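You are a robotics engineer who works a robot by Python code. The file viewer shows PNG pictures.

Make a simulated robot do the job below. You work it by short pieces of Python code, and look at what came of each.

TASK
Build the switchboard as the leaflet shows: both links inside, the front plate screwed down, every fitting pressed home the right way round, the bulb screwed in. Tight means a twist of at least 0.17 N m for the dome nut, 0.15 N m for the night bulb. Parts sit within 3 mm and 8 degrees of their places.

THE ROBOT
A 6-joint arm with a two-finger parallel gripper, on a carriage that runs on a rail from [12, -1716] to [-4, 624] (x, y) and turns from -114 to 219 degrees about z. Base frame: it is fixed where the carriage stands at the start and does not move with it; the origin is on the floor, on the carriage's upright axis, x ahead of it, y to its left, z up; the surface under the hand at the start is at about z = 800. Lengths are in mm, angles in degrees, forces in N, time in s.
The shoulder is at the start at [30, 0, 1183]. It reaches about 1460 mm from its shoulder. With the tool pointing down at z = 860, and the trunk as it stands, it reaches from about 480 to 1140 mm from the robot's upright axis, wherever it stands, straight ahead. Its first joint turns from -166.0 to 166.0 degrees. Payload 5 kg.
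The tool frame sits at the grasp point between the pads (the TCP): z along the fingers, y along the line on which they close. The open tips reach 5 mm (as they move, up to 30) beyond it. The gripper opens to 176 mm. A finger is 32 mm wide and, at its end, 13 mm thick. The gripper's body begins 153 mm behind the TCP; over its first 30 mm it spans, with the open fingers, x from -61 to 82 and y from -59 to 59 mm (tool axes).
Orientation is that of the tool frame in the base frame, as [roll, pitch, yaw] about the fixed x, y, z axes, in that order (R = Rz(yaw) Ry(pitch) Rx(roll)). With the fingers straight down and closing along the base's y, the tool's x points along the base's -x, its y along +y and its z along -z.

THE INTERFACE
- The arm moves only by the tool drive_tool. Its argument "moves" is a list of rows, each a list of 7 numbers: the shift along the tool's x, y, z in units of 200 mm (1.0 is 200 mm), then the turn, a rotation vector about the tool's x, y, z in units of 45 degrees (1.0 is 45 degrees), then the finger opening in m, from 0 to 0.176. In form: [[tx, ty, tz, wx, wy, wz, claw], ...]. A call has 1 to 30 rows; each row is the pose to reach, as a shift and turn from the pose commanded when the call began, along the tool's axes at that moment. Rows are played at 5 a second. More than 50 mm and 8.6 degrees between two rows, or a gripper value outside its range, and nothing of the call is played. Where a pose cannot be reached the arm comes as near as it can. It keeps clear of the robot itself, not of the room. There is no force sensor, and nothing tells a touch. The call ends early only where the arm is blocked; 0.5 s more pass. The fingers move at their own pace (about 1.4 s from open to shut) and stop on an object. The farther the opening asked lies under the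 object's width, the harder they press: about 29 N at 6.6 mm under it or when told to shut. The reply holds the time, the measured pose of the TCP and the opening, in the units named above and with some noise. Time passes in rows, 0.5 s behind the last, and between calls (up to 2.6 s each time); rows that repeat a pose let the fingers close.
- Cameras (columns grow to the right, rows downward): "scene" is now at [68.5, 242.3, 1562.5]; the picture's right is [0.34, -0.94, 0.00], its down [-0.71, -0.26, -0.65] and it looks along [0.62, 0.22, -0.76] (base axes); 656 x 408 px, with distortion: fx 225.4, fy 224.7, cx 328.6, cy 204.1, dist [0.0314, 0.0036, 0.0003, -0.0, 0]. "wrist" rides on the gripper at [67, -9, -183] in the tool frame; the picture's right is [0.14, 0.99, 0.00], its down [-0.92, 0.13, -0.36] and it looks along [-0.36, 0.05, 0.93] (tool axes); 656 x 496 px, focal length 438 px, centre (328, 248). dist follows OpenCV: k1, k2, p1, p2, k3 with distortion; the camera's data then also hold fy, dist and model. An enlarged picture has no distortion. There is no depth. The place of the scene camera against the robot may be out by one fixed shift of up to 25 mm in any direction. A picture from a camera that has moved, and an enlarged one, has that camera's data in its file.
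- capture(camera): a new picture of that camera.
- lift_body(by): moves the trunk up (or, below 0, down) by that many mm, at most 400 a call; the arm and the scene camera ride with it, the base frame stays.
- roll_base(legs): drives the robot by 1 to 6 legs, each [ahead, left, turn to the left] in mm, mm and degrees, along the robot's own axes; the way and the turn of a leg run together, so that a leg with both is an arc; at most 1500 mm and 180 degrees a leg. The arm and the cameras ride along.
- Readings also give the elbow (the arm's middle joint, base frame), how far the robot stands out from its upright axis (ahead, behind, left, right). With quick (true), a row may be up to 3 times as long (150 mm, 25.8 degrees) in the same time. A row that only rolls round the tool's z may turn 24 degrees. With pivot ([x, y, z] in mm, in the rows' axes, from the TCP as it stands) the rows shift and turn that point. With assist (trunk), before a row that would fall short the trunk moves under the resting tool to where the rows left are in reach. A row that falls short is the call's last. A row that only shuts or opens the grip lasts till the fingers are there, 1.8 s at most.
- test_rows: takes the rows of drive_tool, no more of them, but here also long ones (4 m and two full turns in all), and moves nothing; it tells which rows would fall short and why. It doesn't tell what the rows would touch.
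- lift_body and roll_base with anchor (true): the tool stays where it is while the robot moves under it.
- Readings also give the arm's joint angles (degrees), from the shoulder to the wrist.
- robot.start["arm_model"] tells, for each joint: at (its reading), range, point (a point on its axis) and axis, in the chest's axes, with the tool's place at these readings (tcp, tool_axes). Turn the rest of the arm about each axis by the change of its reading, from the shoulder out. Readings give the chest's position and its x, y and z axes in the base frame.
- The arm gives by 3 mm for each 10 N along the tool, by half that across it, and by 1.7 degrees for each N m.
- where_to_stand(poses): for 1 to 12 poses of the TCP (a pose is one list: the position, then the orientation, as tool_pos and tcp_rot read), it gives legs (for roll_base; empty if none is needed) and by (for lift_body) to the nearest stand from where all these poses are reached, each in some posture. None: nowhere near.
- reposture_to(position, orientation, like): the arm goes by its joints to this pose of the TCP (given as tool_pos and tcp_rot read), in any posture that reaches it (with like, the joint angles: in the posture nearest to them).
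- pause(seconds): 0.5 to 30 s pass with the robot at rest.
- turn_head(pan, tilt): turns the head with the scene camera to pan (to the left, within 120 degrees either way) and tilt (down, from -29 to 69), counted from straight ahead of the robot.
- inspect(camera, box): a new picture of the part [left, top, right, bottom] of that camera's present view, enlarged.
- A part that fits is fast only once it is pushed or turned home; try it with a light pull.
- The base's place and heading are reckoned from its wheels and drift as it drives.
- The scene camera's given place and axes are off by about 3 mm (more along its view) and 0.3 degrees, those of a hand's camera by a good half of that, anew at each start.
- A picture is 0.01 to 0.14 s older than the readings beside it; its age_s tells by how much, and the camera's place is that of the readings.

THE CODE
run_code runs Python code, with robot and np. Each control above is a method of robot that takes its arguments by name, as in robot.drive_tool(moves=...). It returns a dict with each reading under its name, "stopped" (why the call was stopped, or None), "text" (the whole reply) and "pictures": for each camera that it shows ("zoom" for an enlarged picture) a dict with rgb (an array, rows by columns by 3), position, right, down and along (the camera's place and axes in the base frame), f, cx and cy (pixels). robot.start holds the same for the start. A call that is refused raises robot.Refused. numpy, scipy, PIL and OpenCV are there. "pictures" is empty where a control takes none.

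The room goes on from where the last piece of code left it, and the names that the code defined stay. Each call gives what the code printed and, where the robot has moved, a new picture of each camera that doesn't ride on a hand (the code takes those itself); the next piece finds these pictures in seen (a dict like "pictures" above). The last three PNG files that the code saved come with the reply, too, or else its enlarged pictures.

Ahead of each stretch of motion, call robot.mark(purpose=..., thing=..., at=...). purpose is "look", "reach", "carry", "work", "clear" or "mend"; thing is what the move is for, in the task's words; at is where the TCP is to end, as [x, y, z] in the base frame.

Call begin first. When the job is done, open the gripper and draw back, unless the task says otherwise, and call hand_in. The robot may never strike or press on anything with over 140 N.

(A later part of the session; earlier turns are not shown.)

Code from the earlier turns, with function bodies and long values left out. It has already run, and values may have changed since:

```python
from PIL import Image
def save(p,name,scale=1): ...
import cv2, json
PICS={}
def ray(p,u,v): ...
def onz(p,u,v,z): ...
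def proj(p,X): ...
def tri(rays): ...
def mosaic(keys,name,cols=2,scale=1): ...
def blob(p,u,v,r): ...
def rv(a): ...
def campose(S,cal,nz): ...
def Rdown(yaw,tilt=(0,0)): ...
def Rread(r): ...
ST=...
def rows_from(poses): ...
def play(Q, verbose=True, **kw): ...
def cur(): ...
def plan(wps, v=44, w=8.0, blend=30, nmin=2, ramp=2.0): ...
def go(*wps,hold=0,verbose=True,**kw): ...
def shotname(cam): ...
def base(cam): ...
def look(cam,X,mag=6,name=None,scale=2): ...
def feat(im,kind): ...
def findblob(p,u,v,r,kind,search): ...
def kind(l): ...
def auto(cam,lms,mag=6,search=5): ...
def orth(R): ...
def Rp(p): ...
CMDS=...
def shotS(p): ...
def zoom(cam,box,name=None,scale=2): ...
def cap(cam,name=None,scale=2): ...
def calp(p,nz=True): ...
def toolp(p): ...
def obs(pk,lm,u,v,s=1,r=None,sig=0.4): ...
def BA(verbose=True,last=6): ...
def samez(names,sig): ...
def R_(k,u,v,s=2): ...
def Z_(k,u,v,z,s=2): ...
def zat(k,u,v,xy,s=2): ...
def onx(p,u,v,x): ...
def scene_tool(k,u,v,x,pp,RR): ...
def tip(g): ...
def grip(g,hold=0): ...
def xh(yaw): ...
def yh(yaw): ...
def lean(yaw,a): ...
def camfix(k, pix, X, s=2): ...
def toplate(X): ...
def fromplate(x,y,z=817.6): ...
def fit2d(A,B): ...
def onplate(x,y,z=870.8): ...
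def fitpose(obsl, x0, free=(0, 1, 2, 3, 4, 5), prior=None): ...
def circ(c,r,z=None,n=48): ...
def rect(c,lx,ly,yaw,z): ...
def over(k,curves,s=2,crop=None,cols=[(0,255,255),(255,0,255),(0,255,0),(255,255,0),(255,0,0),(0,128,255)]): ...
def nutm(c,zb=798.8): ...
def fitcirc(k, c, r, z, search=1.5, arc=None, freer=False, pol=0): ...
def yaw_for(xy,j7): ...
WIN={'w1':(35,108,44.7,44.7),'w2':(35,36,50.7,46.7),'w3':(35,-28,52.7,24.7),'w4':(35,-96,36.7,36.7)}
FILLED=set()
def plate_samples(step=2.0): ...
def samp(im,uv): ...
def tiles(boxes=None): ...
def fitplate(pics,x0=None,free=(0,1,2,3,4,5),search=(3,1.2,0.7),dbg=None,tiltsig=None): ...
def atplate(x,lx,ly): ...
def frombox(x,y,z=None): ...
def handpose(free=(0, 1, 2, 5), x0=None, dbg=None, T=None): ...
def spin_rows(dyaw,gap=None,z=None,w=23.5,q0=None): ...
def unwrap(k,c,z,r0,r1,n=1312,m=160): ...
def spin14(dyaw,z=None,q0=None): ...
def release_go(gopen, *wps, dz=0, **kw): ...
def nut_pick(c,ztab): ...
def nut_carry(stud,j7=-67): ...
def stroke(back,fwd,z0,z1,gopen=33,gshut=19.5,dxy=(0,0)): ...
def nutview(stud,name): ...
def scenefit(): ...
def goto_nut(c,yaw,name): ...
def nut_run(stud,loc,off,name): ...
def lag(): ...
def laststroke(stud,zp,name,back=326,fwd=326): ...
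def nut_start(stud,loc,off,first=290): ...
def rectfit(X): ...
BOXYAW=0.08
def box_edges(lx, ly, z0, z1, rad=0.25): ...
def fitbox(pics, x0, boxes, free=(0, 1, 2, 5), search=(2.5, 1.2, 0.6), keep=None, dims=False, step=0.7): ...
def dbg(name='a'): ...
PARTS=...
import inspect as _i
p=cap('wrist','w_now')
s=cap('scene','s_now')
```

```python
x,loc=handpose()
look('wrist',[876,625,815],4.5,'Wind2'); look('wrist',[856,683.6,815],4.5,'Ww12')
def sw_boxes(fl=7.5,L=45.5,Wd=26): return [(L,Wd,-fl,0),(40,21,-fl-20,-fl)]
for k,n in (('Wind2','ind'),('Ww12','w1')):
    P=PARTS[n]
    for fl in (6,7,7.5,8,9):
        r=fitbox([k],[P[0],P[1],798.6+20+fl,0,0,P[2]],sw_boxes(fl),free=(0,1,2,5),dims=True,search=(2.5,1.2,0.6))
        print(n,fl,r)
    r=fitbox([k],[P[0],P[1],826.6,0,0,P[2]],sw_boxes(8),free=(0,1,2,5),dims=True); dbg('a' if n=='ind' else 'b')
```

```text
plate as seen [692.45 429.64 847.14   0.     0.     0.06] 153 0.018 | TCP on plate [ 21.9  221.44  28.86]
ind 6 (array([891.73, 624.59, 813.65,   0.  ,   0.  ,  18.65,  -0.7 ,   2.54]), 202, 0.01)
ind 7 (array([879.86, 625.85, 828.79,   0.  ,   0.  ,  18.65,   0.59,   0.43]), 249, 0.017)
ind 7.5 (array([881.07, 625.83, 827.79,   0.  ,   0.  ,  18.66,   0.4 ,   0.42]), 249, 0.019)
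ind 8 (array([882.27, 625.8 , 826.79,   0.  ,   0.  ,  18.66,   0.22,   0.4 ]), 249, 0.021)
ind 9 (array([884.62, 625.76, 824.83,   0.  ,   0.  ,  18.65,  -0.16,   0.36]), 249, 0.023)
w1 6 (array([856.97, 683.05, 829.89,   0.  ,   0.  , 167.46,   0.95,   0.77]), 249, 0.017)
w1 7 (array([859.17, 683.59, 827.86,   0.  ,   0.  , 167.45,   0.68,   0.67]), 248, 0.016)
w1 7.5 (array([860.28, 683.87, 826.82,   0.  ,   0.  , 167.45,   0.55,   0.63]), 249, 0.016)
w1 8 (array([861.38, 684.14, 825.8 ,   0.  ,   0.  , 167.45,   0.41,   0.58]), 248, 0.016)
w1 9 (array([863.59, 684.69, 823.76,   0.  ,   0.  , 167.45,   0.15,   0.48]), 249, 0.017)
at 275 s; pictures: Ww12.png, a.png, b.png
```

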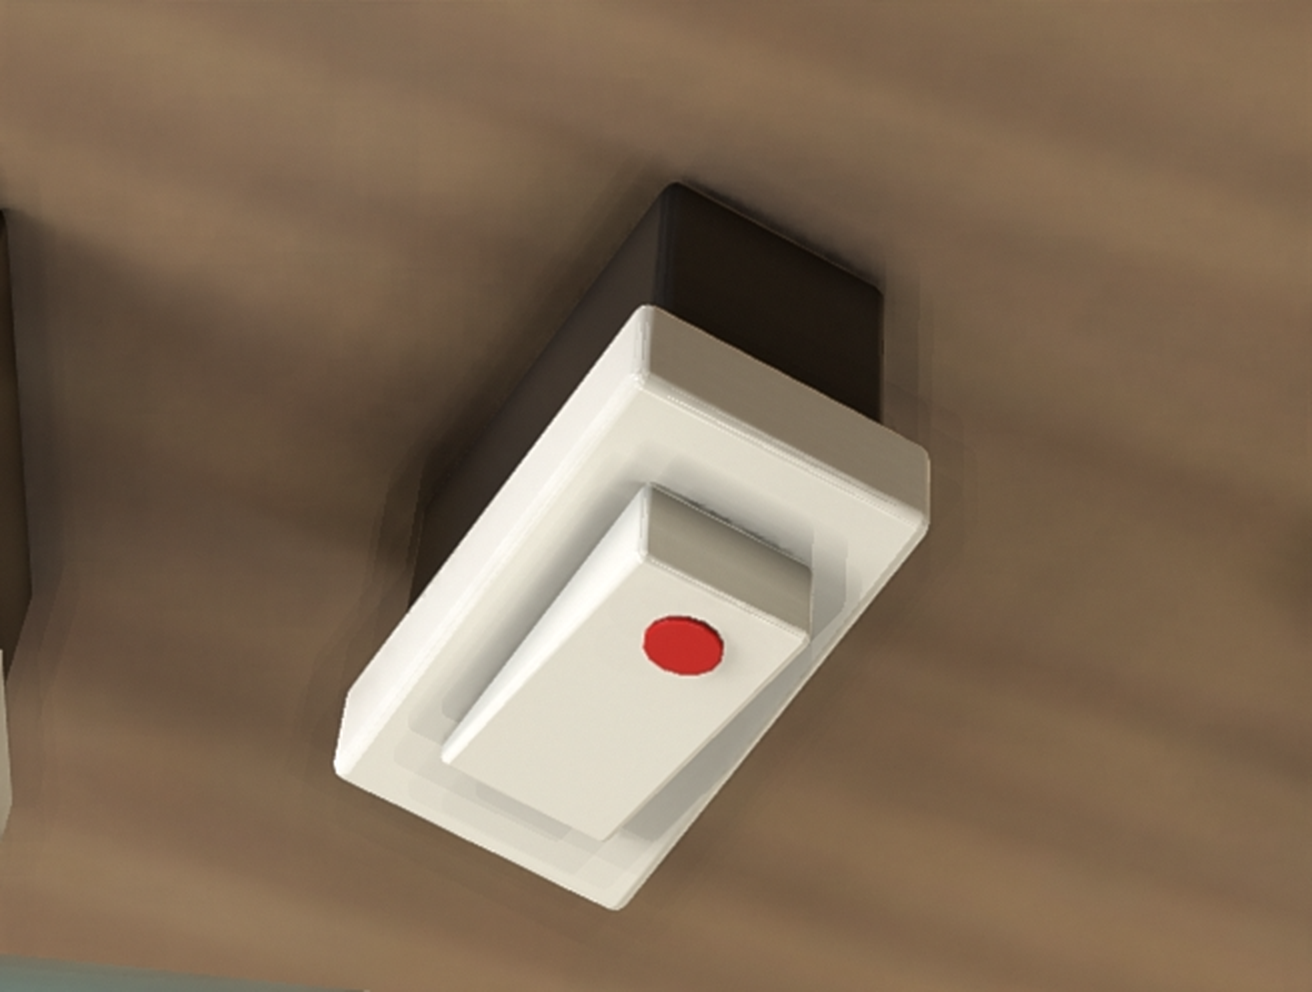

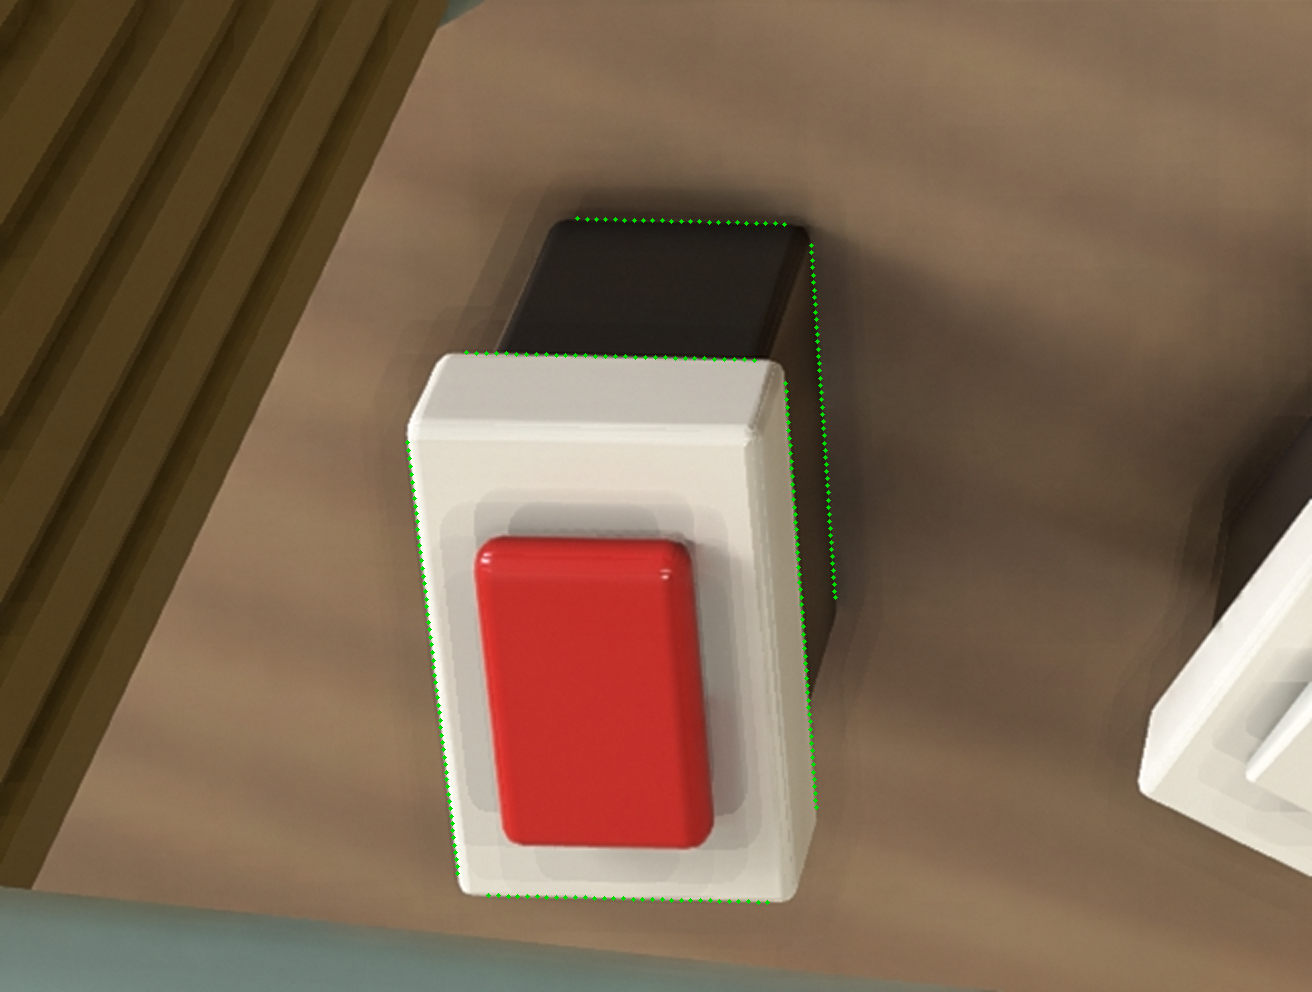

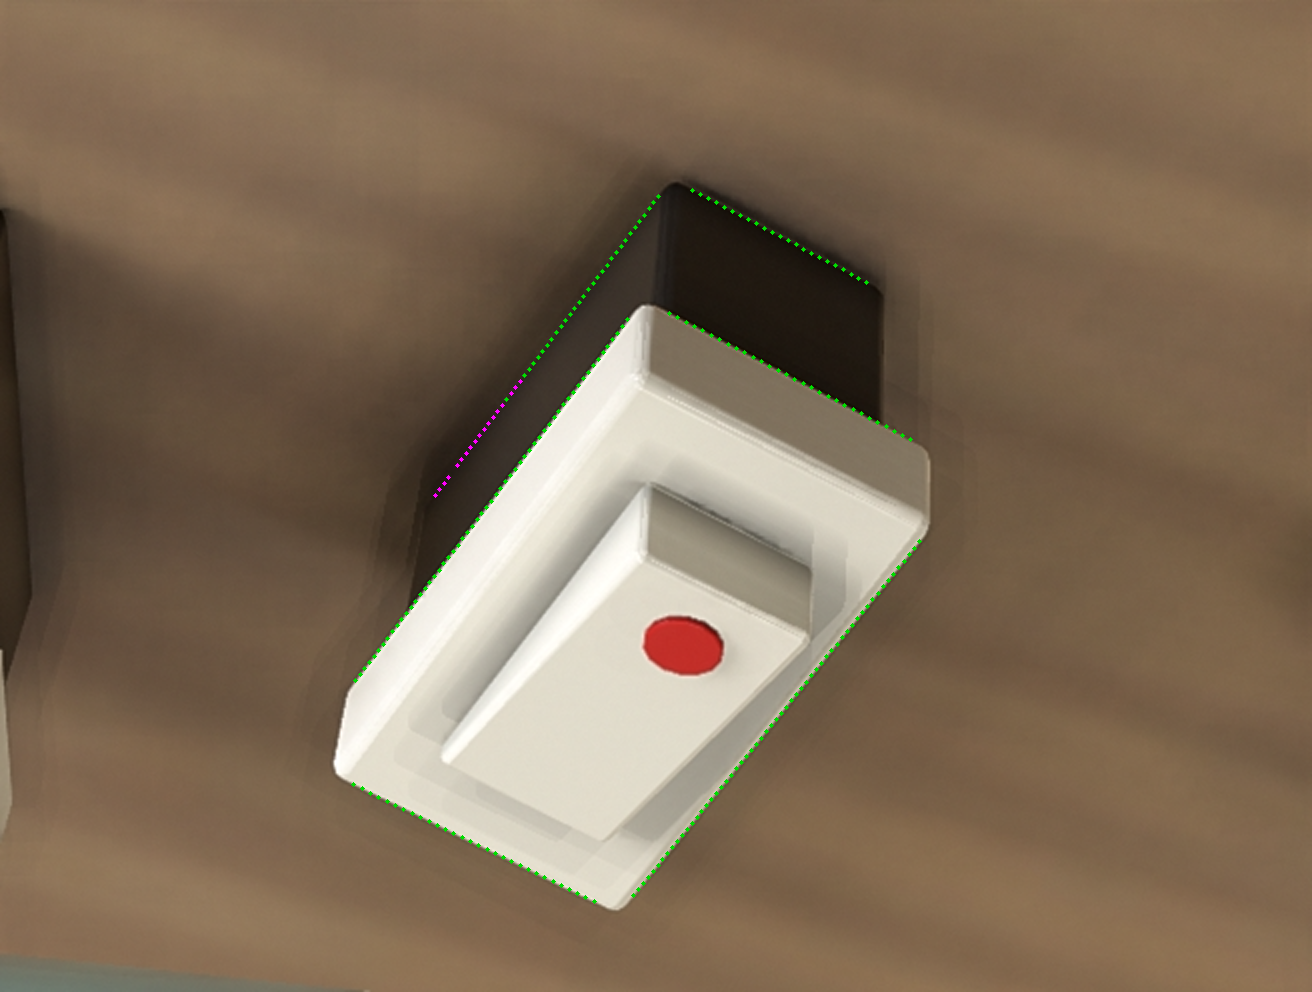

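```python
for k,n in (('Wind2','ind'),('Ww12','w1')):
    P=PARTS[n]
    r=fitbox([k],[P[0],P[1],827.3,0,0,P[2]],sw_boxes(7.6),free=(0,1,2,5),dims=True); print(n,r)
B=Z_('Ww12',672,184,799.3); print('body corner',B)
# near end face of the indicator: bottom of body, bottom of flange, top of flange
b=Z_('Wind2',680,221,799.3); h=xh(18.66); print(b)
for off in (2.5,3):
  for (u,v) in ((610,357),(590,427),(590,421),(590,437)):
    o,d=R_('Wind2',u,v); t=((b-o)@h-off)/(d@h); print(off,u,v,o+t*d)
for (u,v) in ((205,170),(1178,290),(1100,818),(150,706)): print(Z_('br2h',u,v,827.2))
for (u,v) in ((218,134),(1168,255)): print(Z_('br2h',u,v,819.4))
```

```text
ind (array([881.31, 625.82, 827.59,   0.  ,   0.  ,  18.66,   0.37,   0.41]), 249, 0.019)
w1 (array([860.49, 683.92, 826.62,   0.  ,   0.  , 167.45,   0.52,   0.62]), 248, 0.016)
body corner [839.43 678.4  799.3 ]
[863.33 619.41 799.3 ]
2.5 610 357 [860.98 618.53 818.94]
2.5 590 427 [860.78 619.14 826.7 ]
2.5 590 421 [860.83 618.97 826.06]
2.5 590 437 [860.68 619.42 827.77]
3 610 357 [860.44 618.57 819.56]
3 590 427 [860.24 619.17 827.3 ]
3 590 421 [860.3  619.01 826.65]
3 590 437 [860.15 619.45 828.36]
[706.67 626.88 827.2 ]
[696.63 669.75 827.2 ]
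[721.28 675.82 827.2 ]
[731.5  632.38 827.2 ]
[706.74 626.76 819.4 ]
[696.79 669.98 819.4 ]
at 275 s; pictures: none, as the robot has not moved
```

```python
def down_grip(p,yaw,gshut,gap=None,v=22):
    Q=plan([[*p,yaw,ST['gap'] if gap is None else gap]],v=v); q=Q[-1].copy(); q[4]=gshut
    return play(np.vstack([Q,Q[-1],q]))
SW=[(46,26.6,-7.7,0),(40,21,-27.7,-7.7)]
tgt=np.array([714.0,651.2,849.8])-3.5*xh(193.0)
robot.mark(purpose='reach',thing='brown switch',at=tgt.tolist())
down_grip(tgt,193.0,41)
look('wrist',[714,651,826],5,'br2g'); look('scene',[714,651,826],6,'br2gs')
```

```text
t 276.9 cmd [717.41 651.99 849.8  193.    41.  ] err [ 1.19  0.51 -0.1 ] rot [-0.24  0.15 -0.1 ] gap 45.0 j7 7.8
at 277 s; pictures: scene, br2g.png, br2gs.png
```

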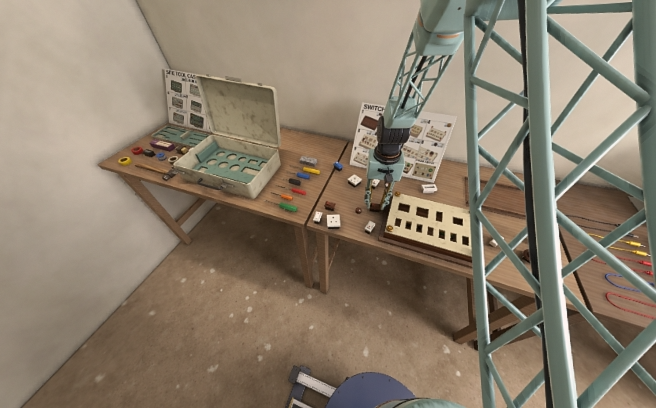

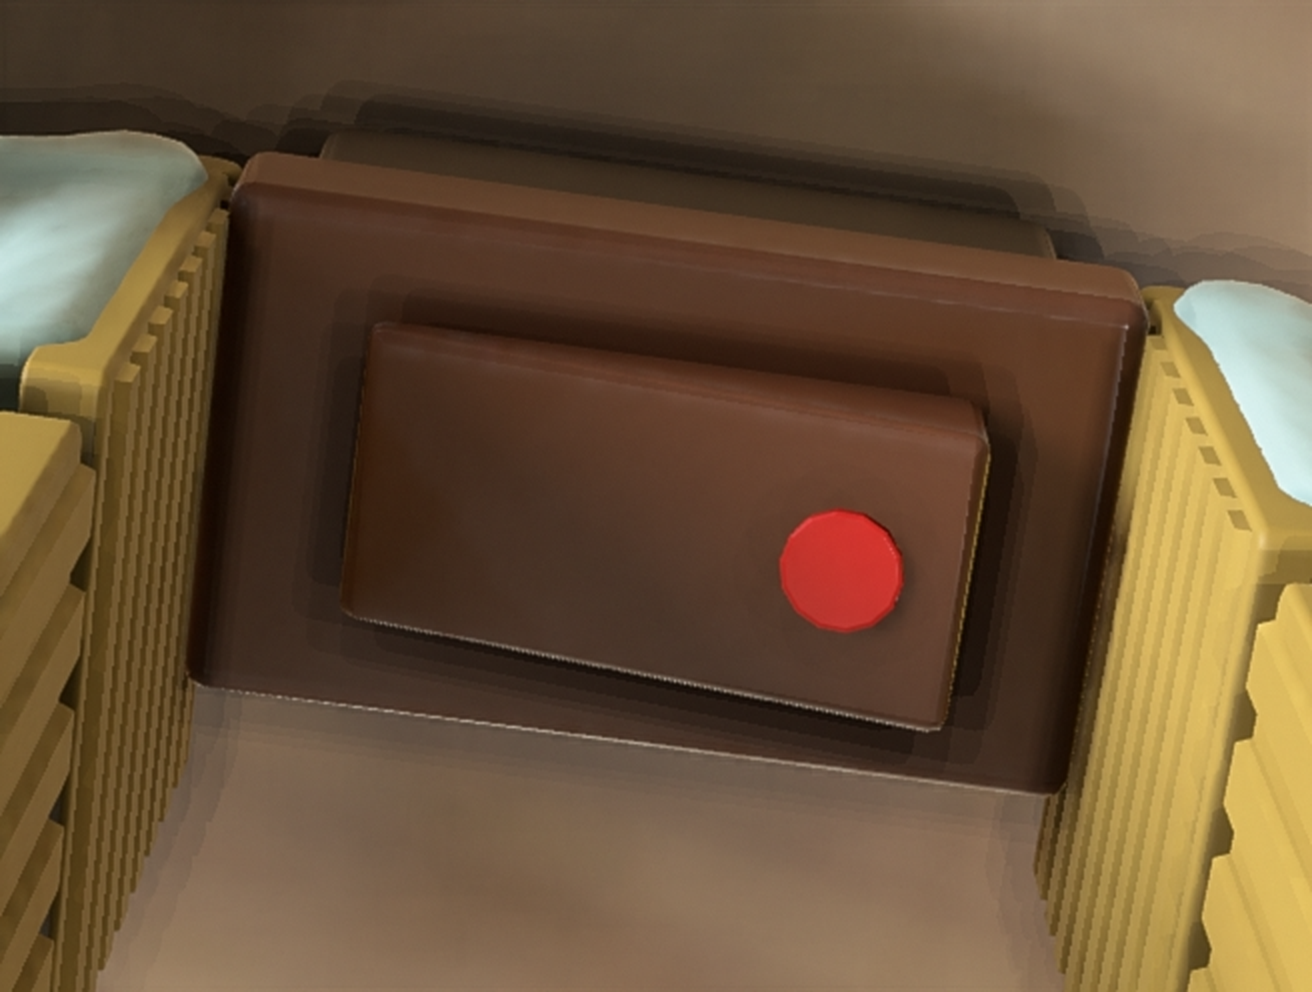

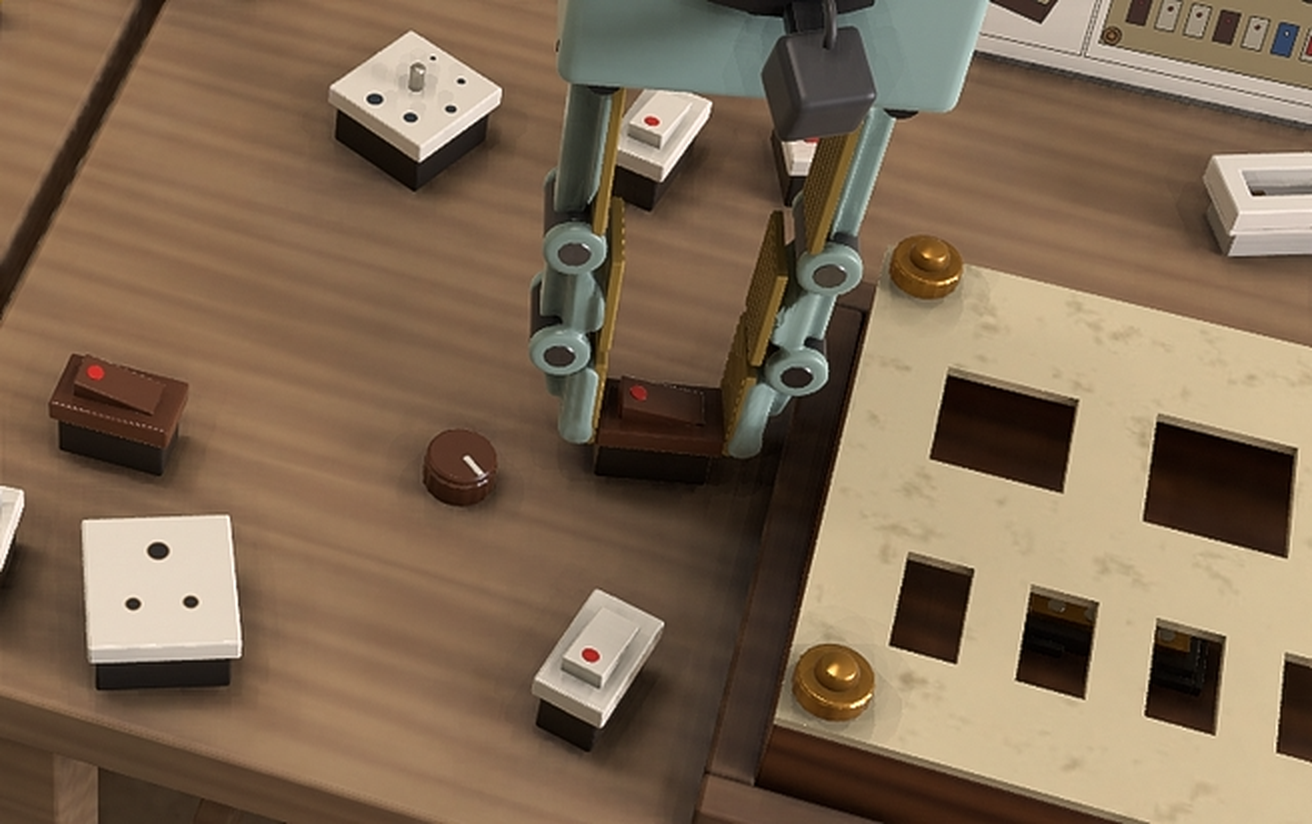

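```python
BOX=np.array([692.3,429.4,846.4])
T=frombox(-50,116.5,900.5)
robot.mark(purpose='carry',thing='brown switch',at=frombox(-50,116.5,877).tolist())
c=cur()
go([c[0],c[1]+1,911,188],[T[0],T[1],911,94],[*T,90+BOXYAW],blend=22)
FILLED.add('s1')
x,loc=handpose()
look('wrist',frombox(-50,120,868),4.5,'br2p'); look('scene',frombox(-50,120,860),6,'br2ps'); cap('wrist','w_now');
```

```text
t 280.6 cmd [642.14 545.83 900.5   90.08  41.  ] err [ 0.96 -1.73  0.9 ] rot [-0.    0.2   0.12] gap 45.0 j7 103.5 
plate as seen [691.46 429.27 847.3    0.     0.    -0.01] 329 0.051 | TCP on plate [-49.34 116.55  53.2 ]
at 281 s; pictures: scene, br2p.png, br2ps.png, w_now.png
```

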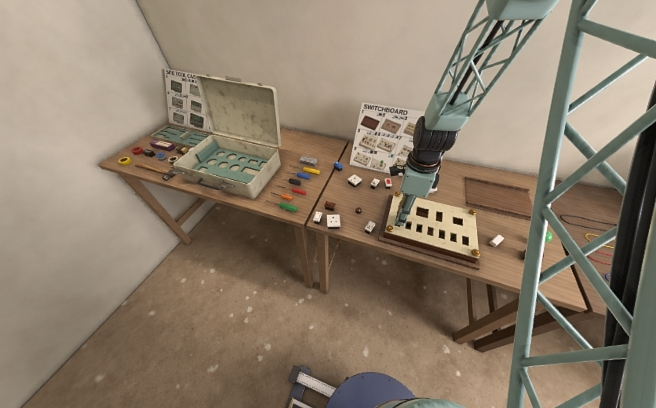

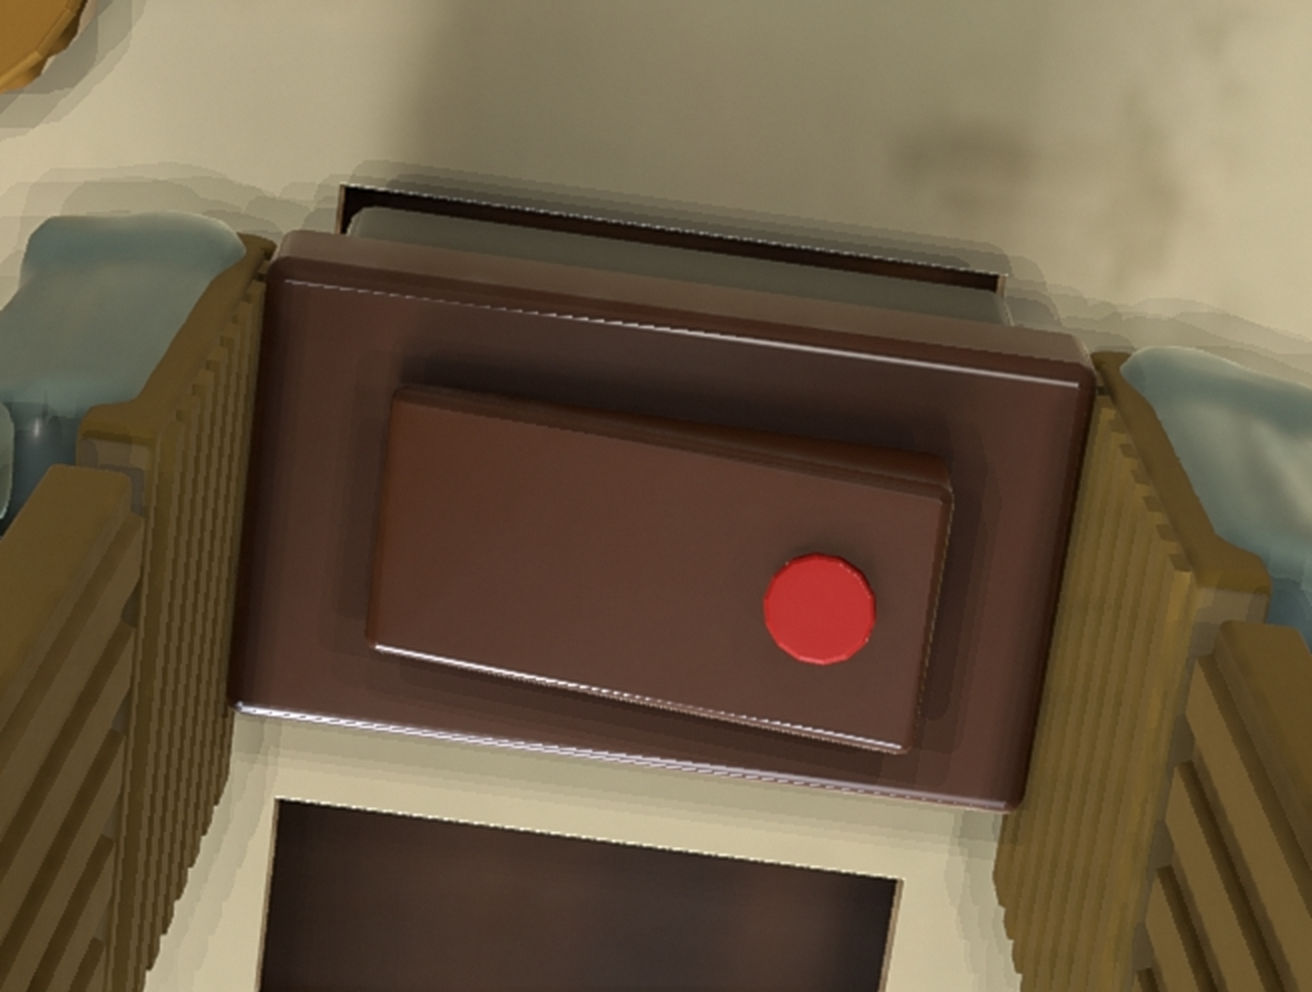

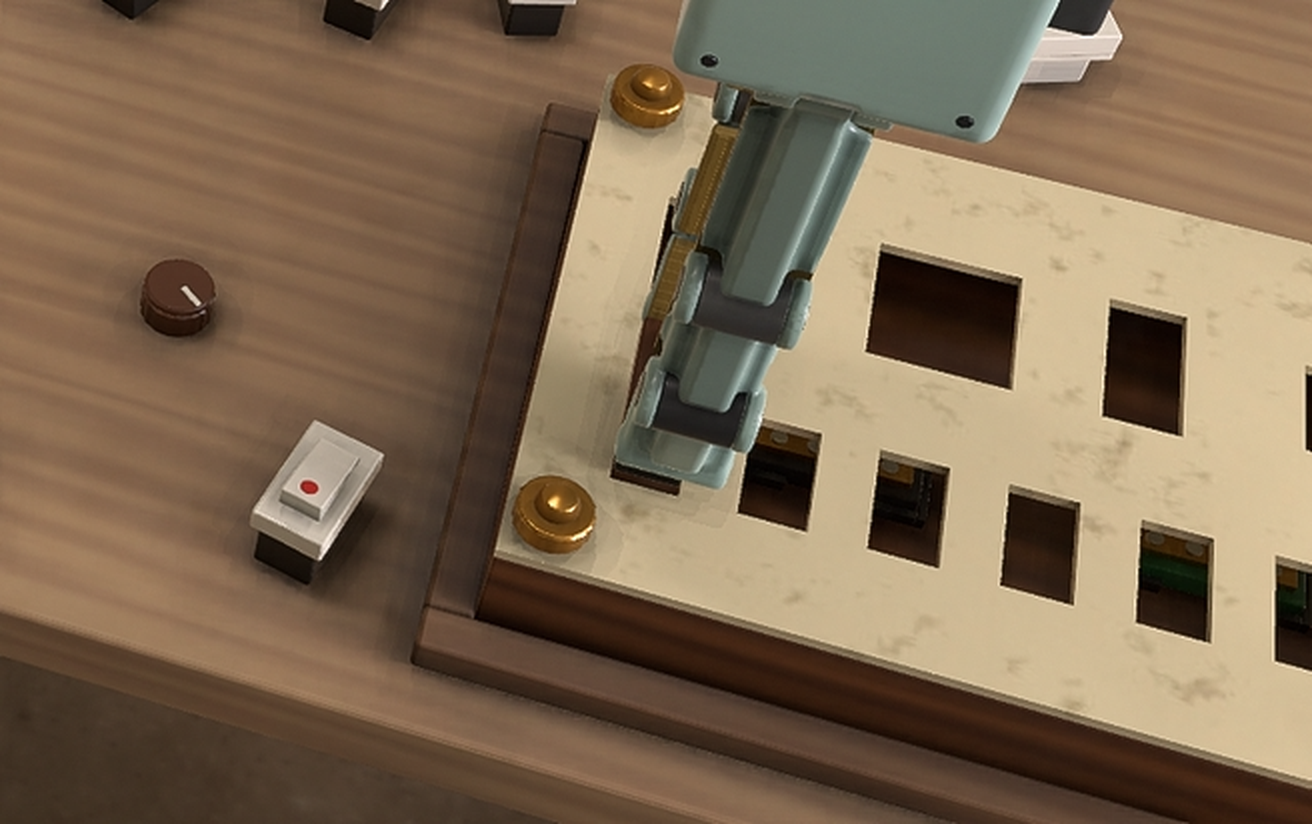

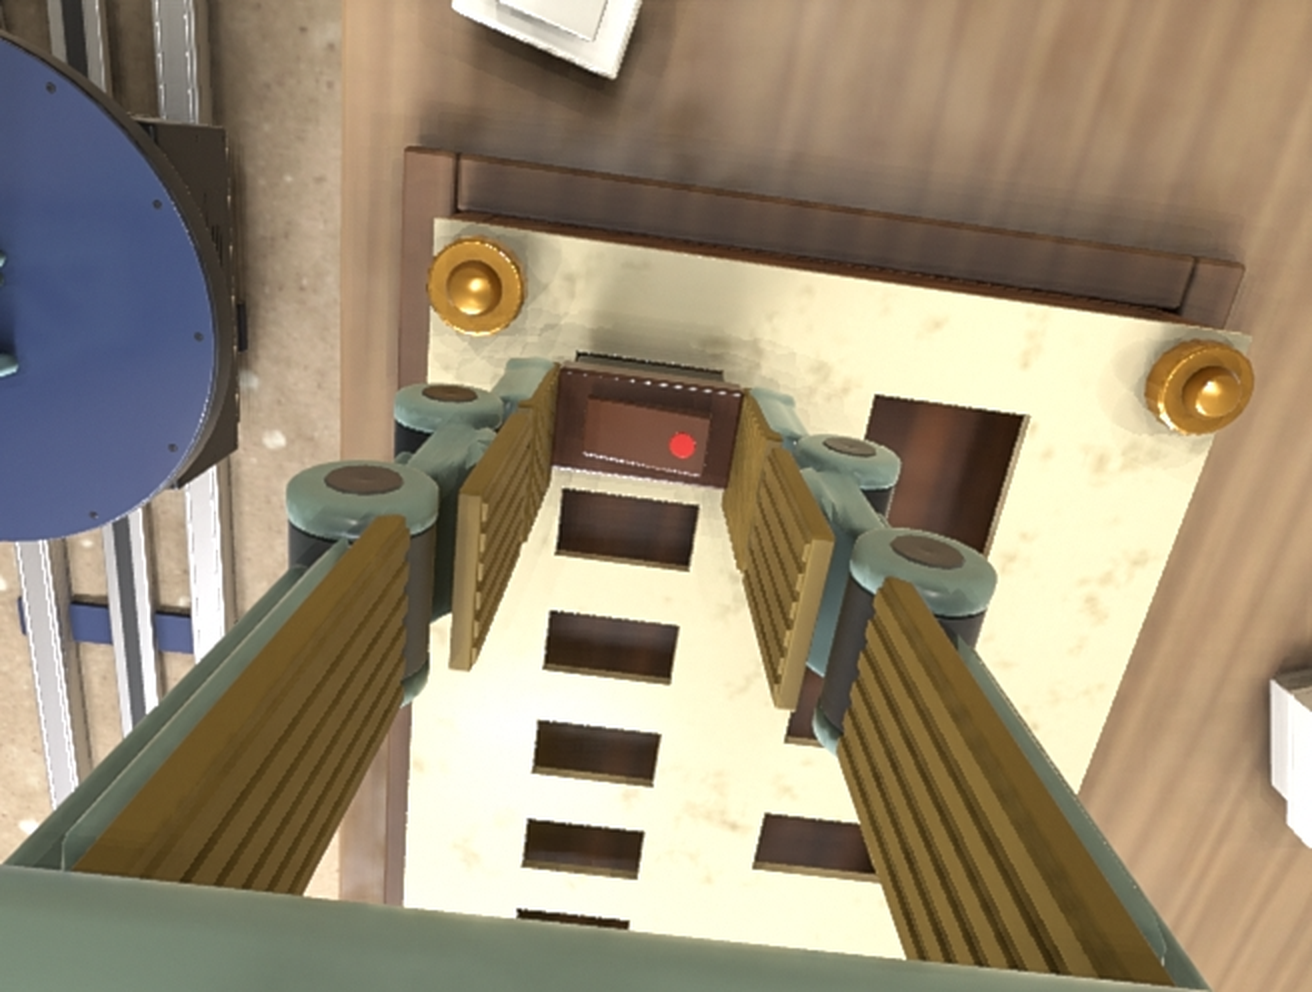

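```python
def inplate(x,P): return (rv([x[3],x[4],0])@rv([0,0,x[5]])).T@(np.array(P)-x[:3])
def Zs(k,u,v,z,s=2): return onz(calp(PICS[k] if isinstance(k,str) else k,False),u/s,v/s,z)
for uv in ((341,184),(1003,274)): print('win',inplate(x,Zs('br2p',*uv,x[2])))
for uv in ((368,206),(990,290)): print('body edge',inplate(x,Zs('br2p',*uv,850.3)))
for uv in ((347,232),(1011,324)): print('body ends',inplate(x,Zs('br2p',*uv,855)))
for uv in ((268,268),(1095,375),(1020,812),(228,705)): print('flange top',inplate(x,Zs('br2p',*uv,877.4)))
im=over('br2p',[rect(atplate(x,-50,120),40.6,21.7,x[5],x[2]),rect(atplate(x,-49.4,120.1),40,21,x[5],850.1),rect(atplate(x,-49.4,120.1),46,27,x[5],870.1),rect(atplate(x,-49.4,120.1),46,27,x[5],878.1)]); Image.fromarray(im).save('a.png')
```

```text
win [-70.28 130.93   0.  ]
win [-29.79 130.99   0.  ]
body edge [-68.34 130.49   3.  ]
body edge [-30.72 130.57   3.  ]
body ends [-69.13 129.84   7.7 ]
body ends [-29.65 129.77   7.7 ]
flange top [-71.68 132.51  30.1 ]
flange top [-27.21 132.82  30.1 ]
flange top [-27.03 107.56  30.1 ]
flange top [-71.47 107.75  30.1 ]
at 281 s; pictures: a.png
```

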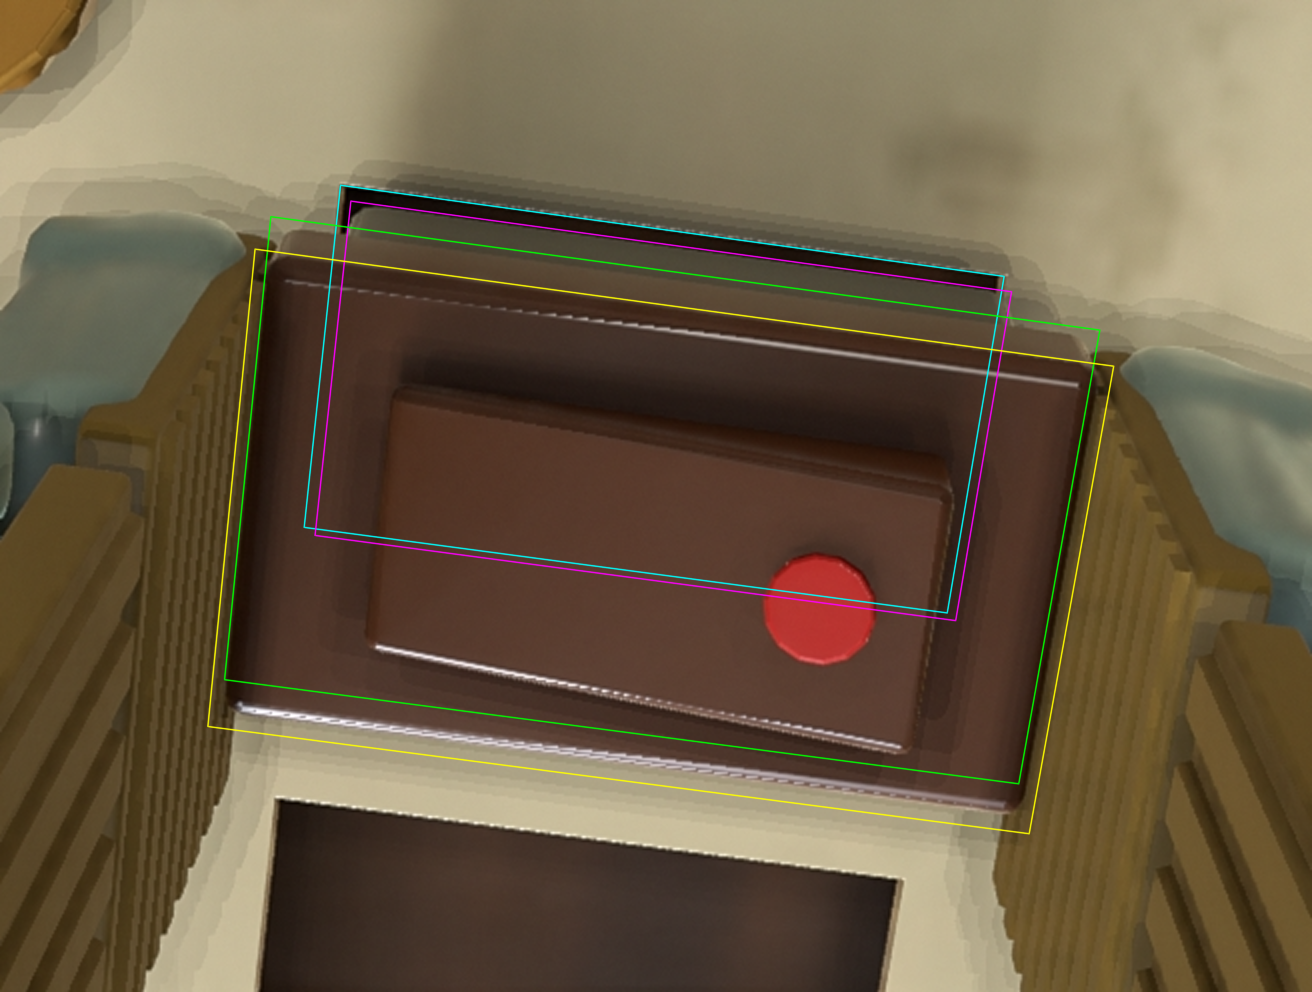

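```python
c=cur()
play([[c[0]-0.6,c[1],899.2,90.0,41],[c[0]-0.6,c[1],897.5,90.0,41],[c[0]-0.6,c[1],895.5,90.0,41],[c[0]-0.6,c[1],893.5,90.0,41]])
x,loc=handpose()
look('wrist',frombox(-50,120,ST['p'][2]-32.5),4.5,'br2q');
for uv in ((268,268),(1095,375),(1020,812),(228,705)): print('flange top',inplate(x,Zs('br2q',*uv,ST['p'][2]-23.1)))
```

```text
t 281.6 cmd [641.54 545.83 893.5   90.    41.  ] err [ 0.06 -1.23  1.7 ] rot [-0.   0.2  0.2] gap 45.0 j7 103.4 
plate as seen [691.57 429.58 846.2    0.     0.    -0.12] 316 0.052 | TCP on plate [-50.28 116.14  47.3 ]
flange top [-72.25 131.98  24.2 ]
flange top [-27.51 132.31  24.2 ]
flange top [-27.29 106.88  24.2 ]
flange top [-72.01 107.06  24.2 ]
at 282 s; pictures: scene, br2q.png
```

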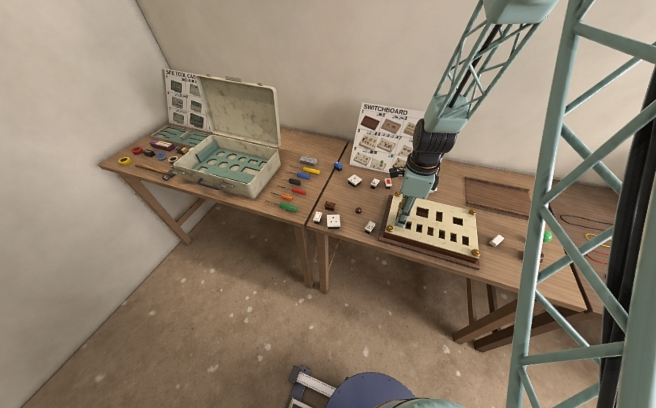

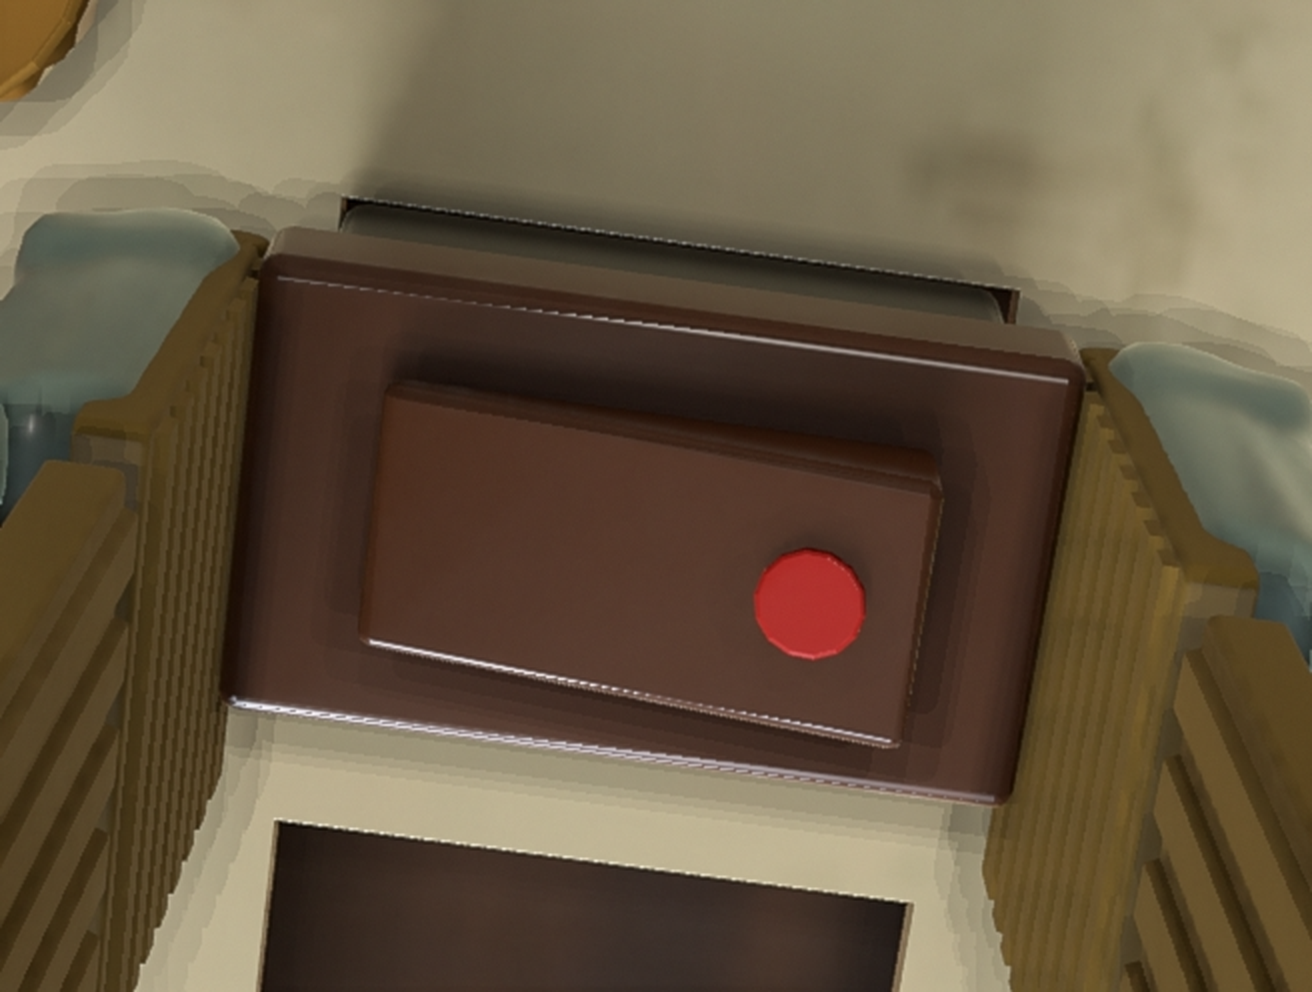

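```python
robot.mark(purpose='work',thing='brown switch',at=frombox(-50,116.5,873).tolist())
c=cur(); c[0]+=0.15; c[1]+=0.2
play([[c[0],c[1],z,90.0,41] for z in (890,885,880.5,877,874.5,872.6)])
x,loc=handpose()
look('wrist',frombox(-50,120,844),4.5,'br2r'); look('scene',frombox(-50,120,860),6,'br2ps');
```

```text
t 283.1 cmd [641.69 546.03 872.6   90.    41.  ] err [ 1.41 -0.33  5.2 ] rot [0.1 0.1 0.2] gap 45.0 j7 103.2 
plate as seen [691.24 429.61 841.78   0.     0.    -0.07] 315 0.07 | TCP on plate [-49.71 116.36  30.82]
at 283 s; pictures: scene, br2r.png, br2ps.png
```

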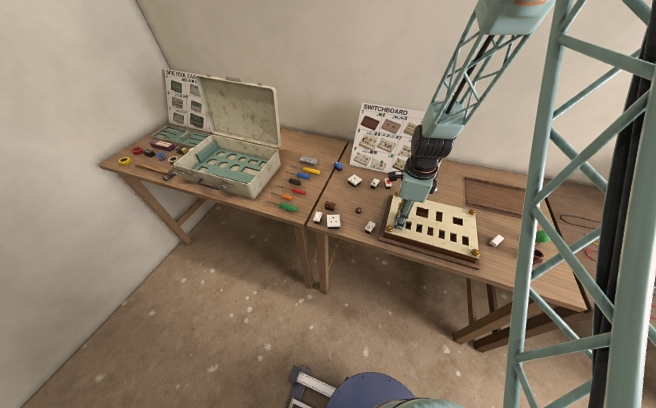

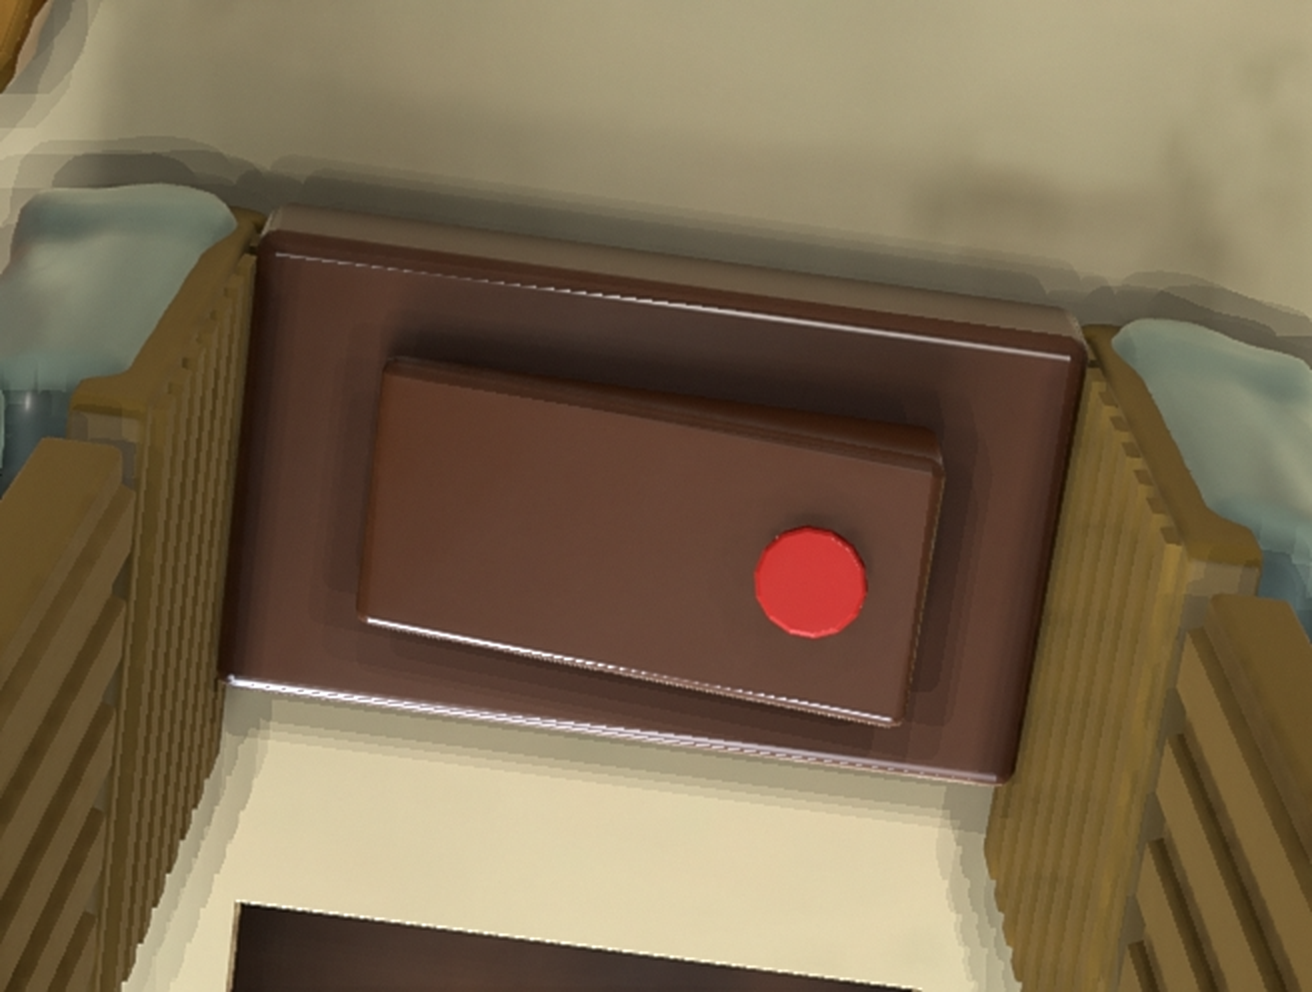

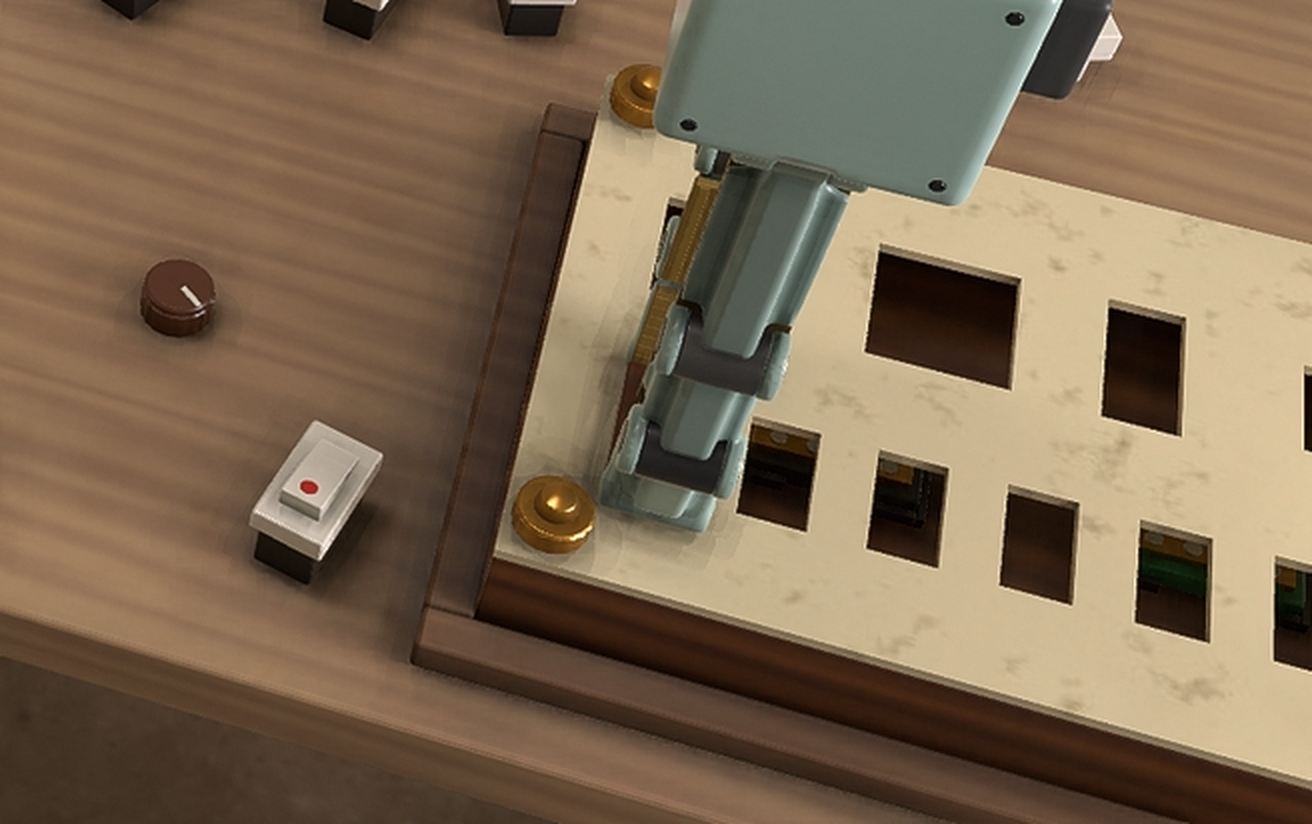

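```python
def dotfit(k):
    p=PICS[k]; im=np.asarray(p['rgb']).astype(np.float32); m=((im[...,0]>150)&(im[...,0]>2.6*im[...,1])).astype(np.uint8)
    n,lab,st,ce=cv2.connectedComponentsWithStats(m); i=1+np.argmax(st[1:,4]); return ce[i]+0.5,st[i,4]
def tooldir(k,u,v):
    q=toolp(PICS[k]); return ray(q,u,v)
for k in ('br2g','br2p','br2q','br2r'):
    c_,a=dotfit(k); o,d=tooldir(k,*c_); print(k,c_,np.sqrt(a)/PICS[k]['f']*1000,o+d*(17-o[2])/d[2])
SW=[(45,26,-7.7,0),(40,21,-27.7,-7.7)]
def topfit(k,z0,cen):
    # top-face edges only: far long edge, both ends; near edge = lower edge
    return fitbox([k],[cen[0],cen[1],z0,0,0,0],[SW[0]],free=(0,1,2,5),search=(0.8,0.5,0.3))
for k in ('br2p','br2q','br2r'):
    pp,RR=CMDS[PICS[k]['shot']]; r=topfit(k,pp[2]-22.7,pp+[0,3.5,0]); print(k,r[0][:3]-pp,r[0][5],r[1:]); dbg({'br2p':'a','br2q':'b','br2r':'c'}[k])
```

```text
br2g [420.51 285.32] 24.494402459081417 [ 3.16  8.99 17.  ]
br2p [409.7  305.29] 23.772547259366057 [ 3.04  9.03 17.  ]
br2q [404.74 302.92] 23.601511188782702 [ 3.03  9.02 17.  ]
br2r [405.24 291.5 ] 24.04788286408055 [ 3.09  9.02 17.  ]
br2p [ -0.21   3.51 -24.49] 0.14382661333684232 (172, 0.029)
br2q [ -0.01   4.45 -21.96] 0.21529634920349563 (144, 0.02)
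br2r [ -0.     4.1  -21.99] -0.11392724837637008 (138, 0.013)
at 283 s; pictures: a.png, b.png, c.png
```

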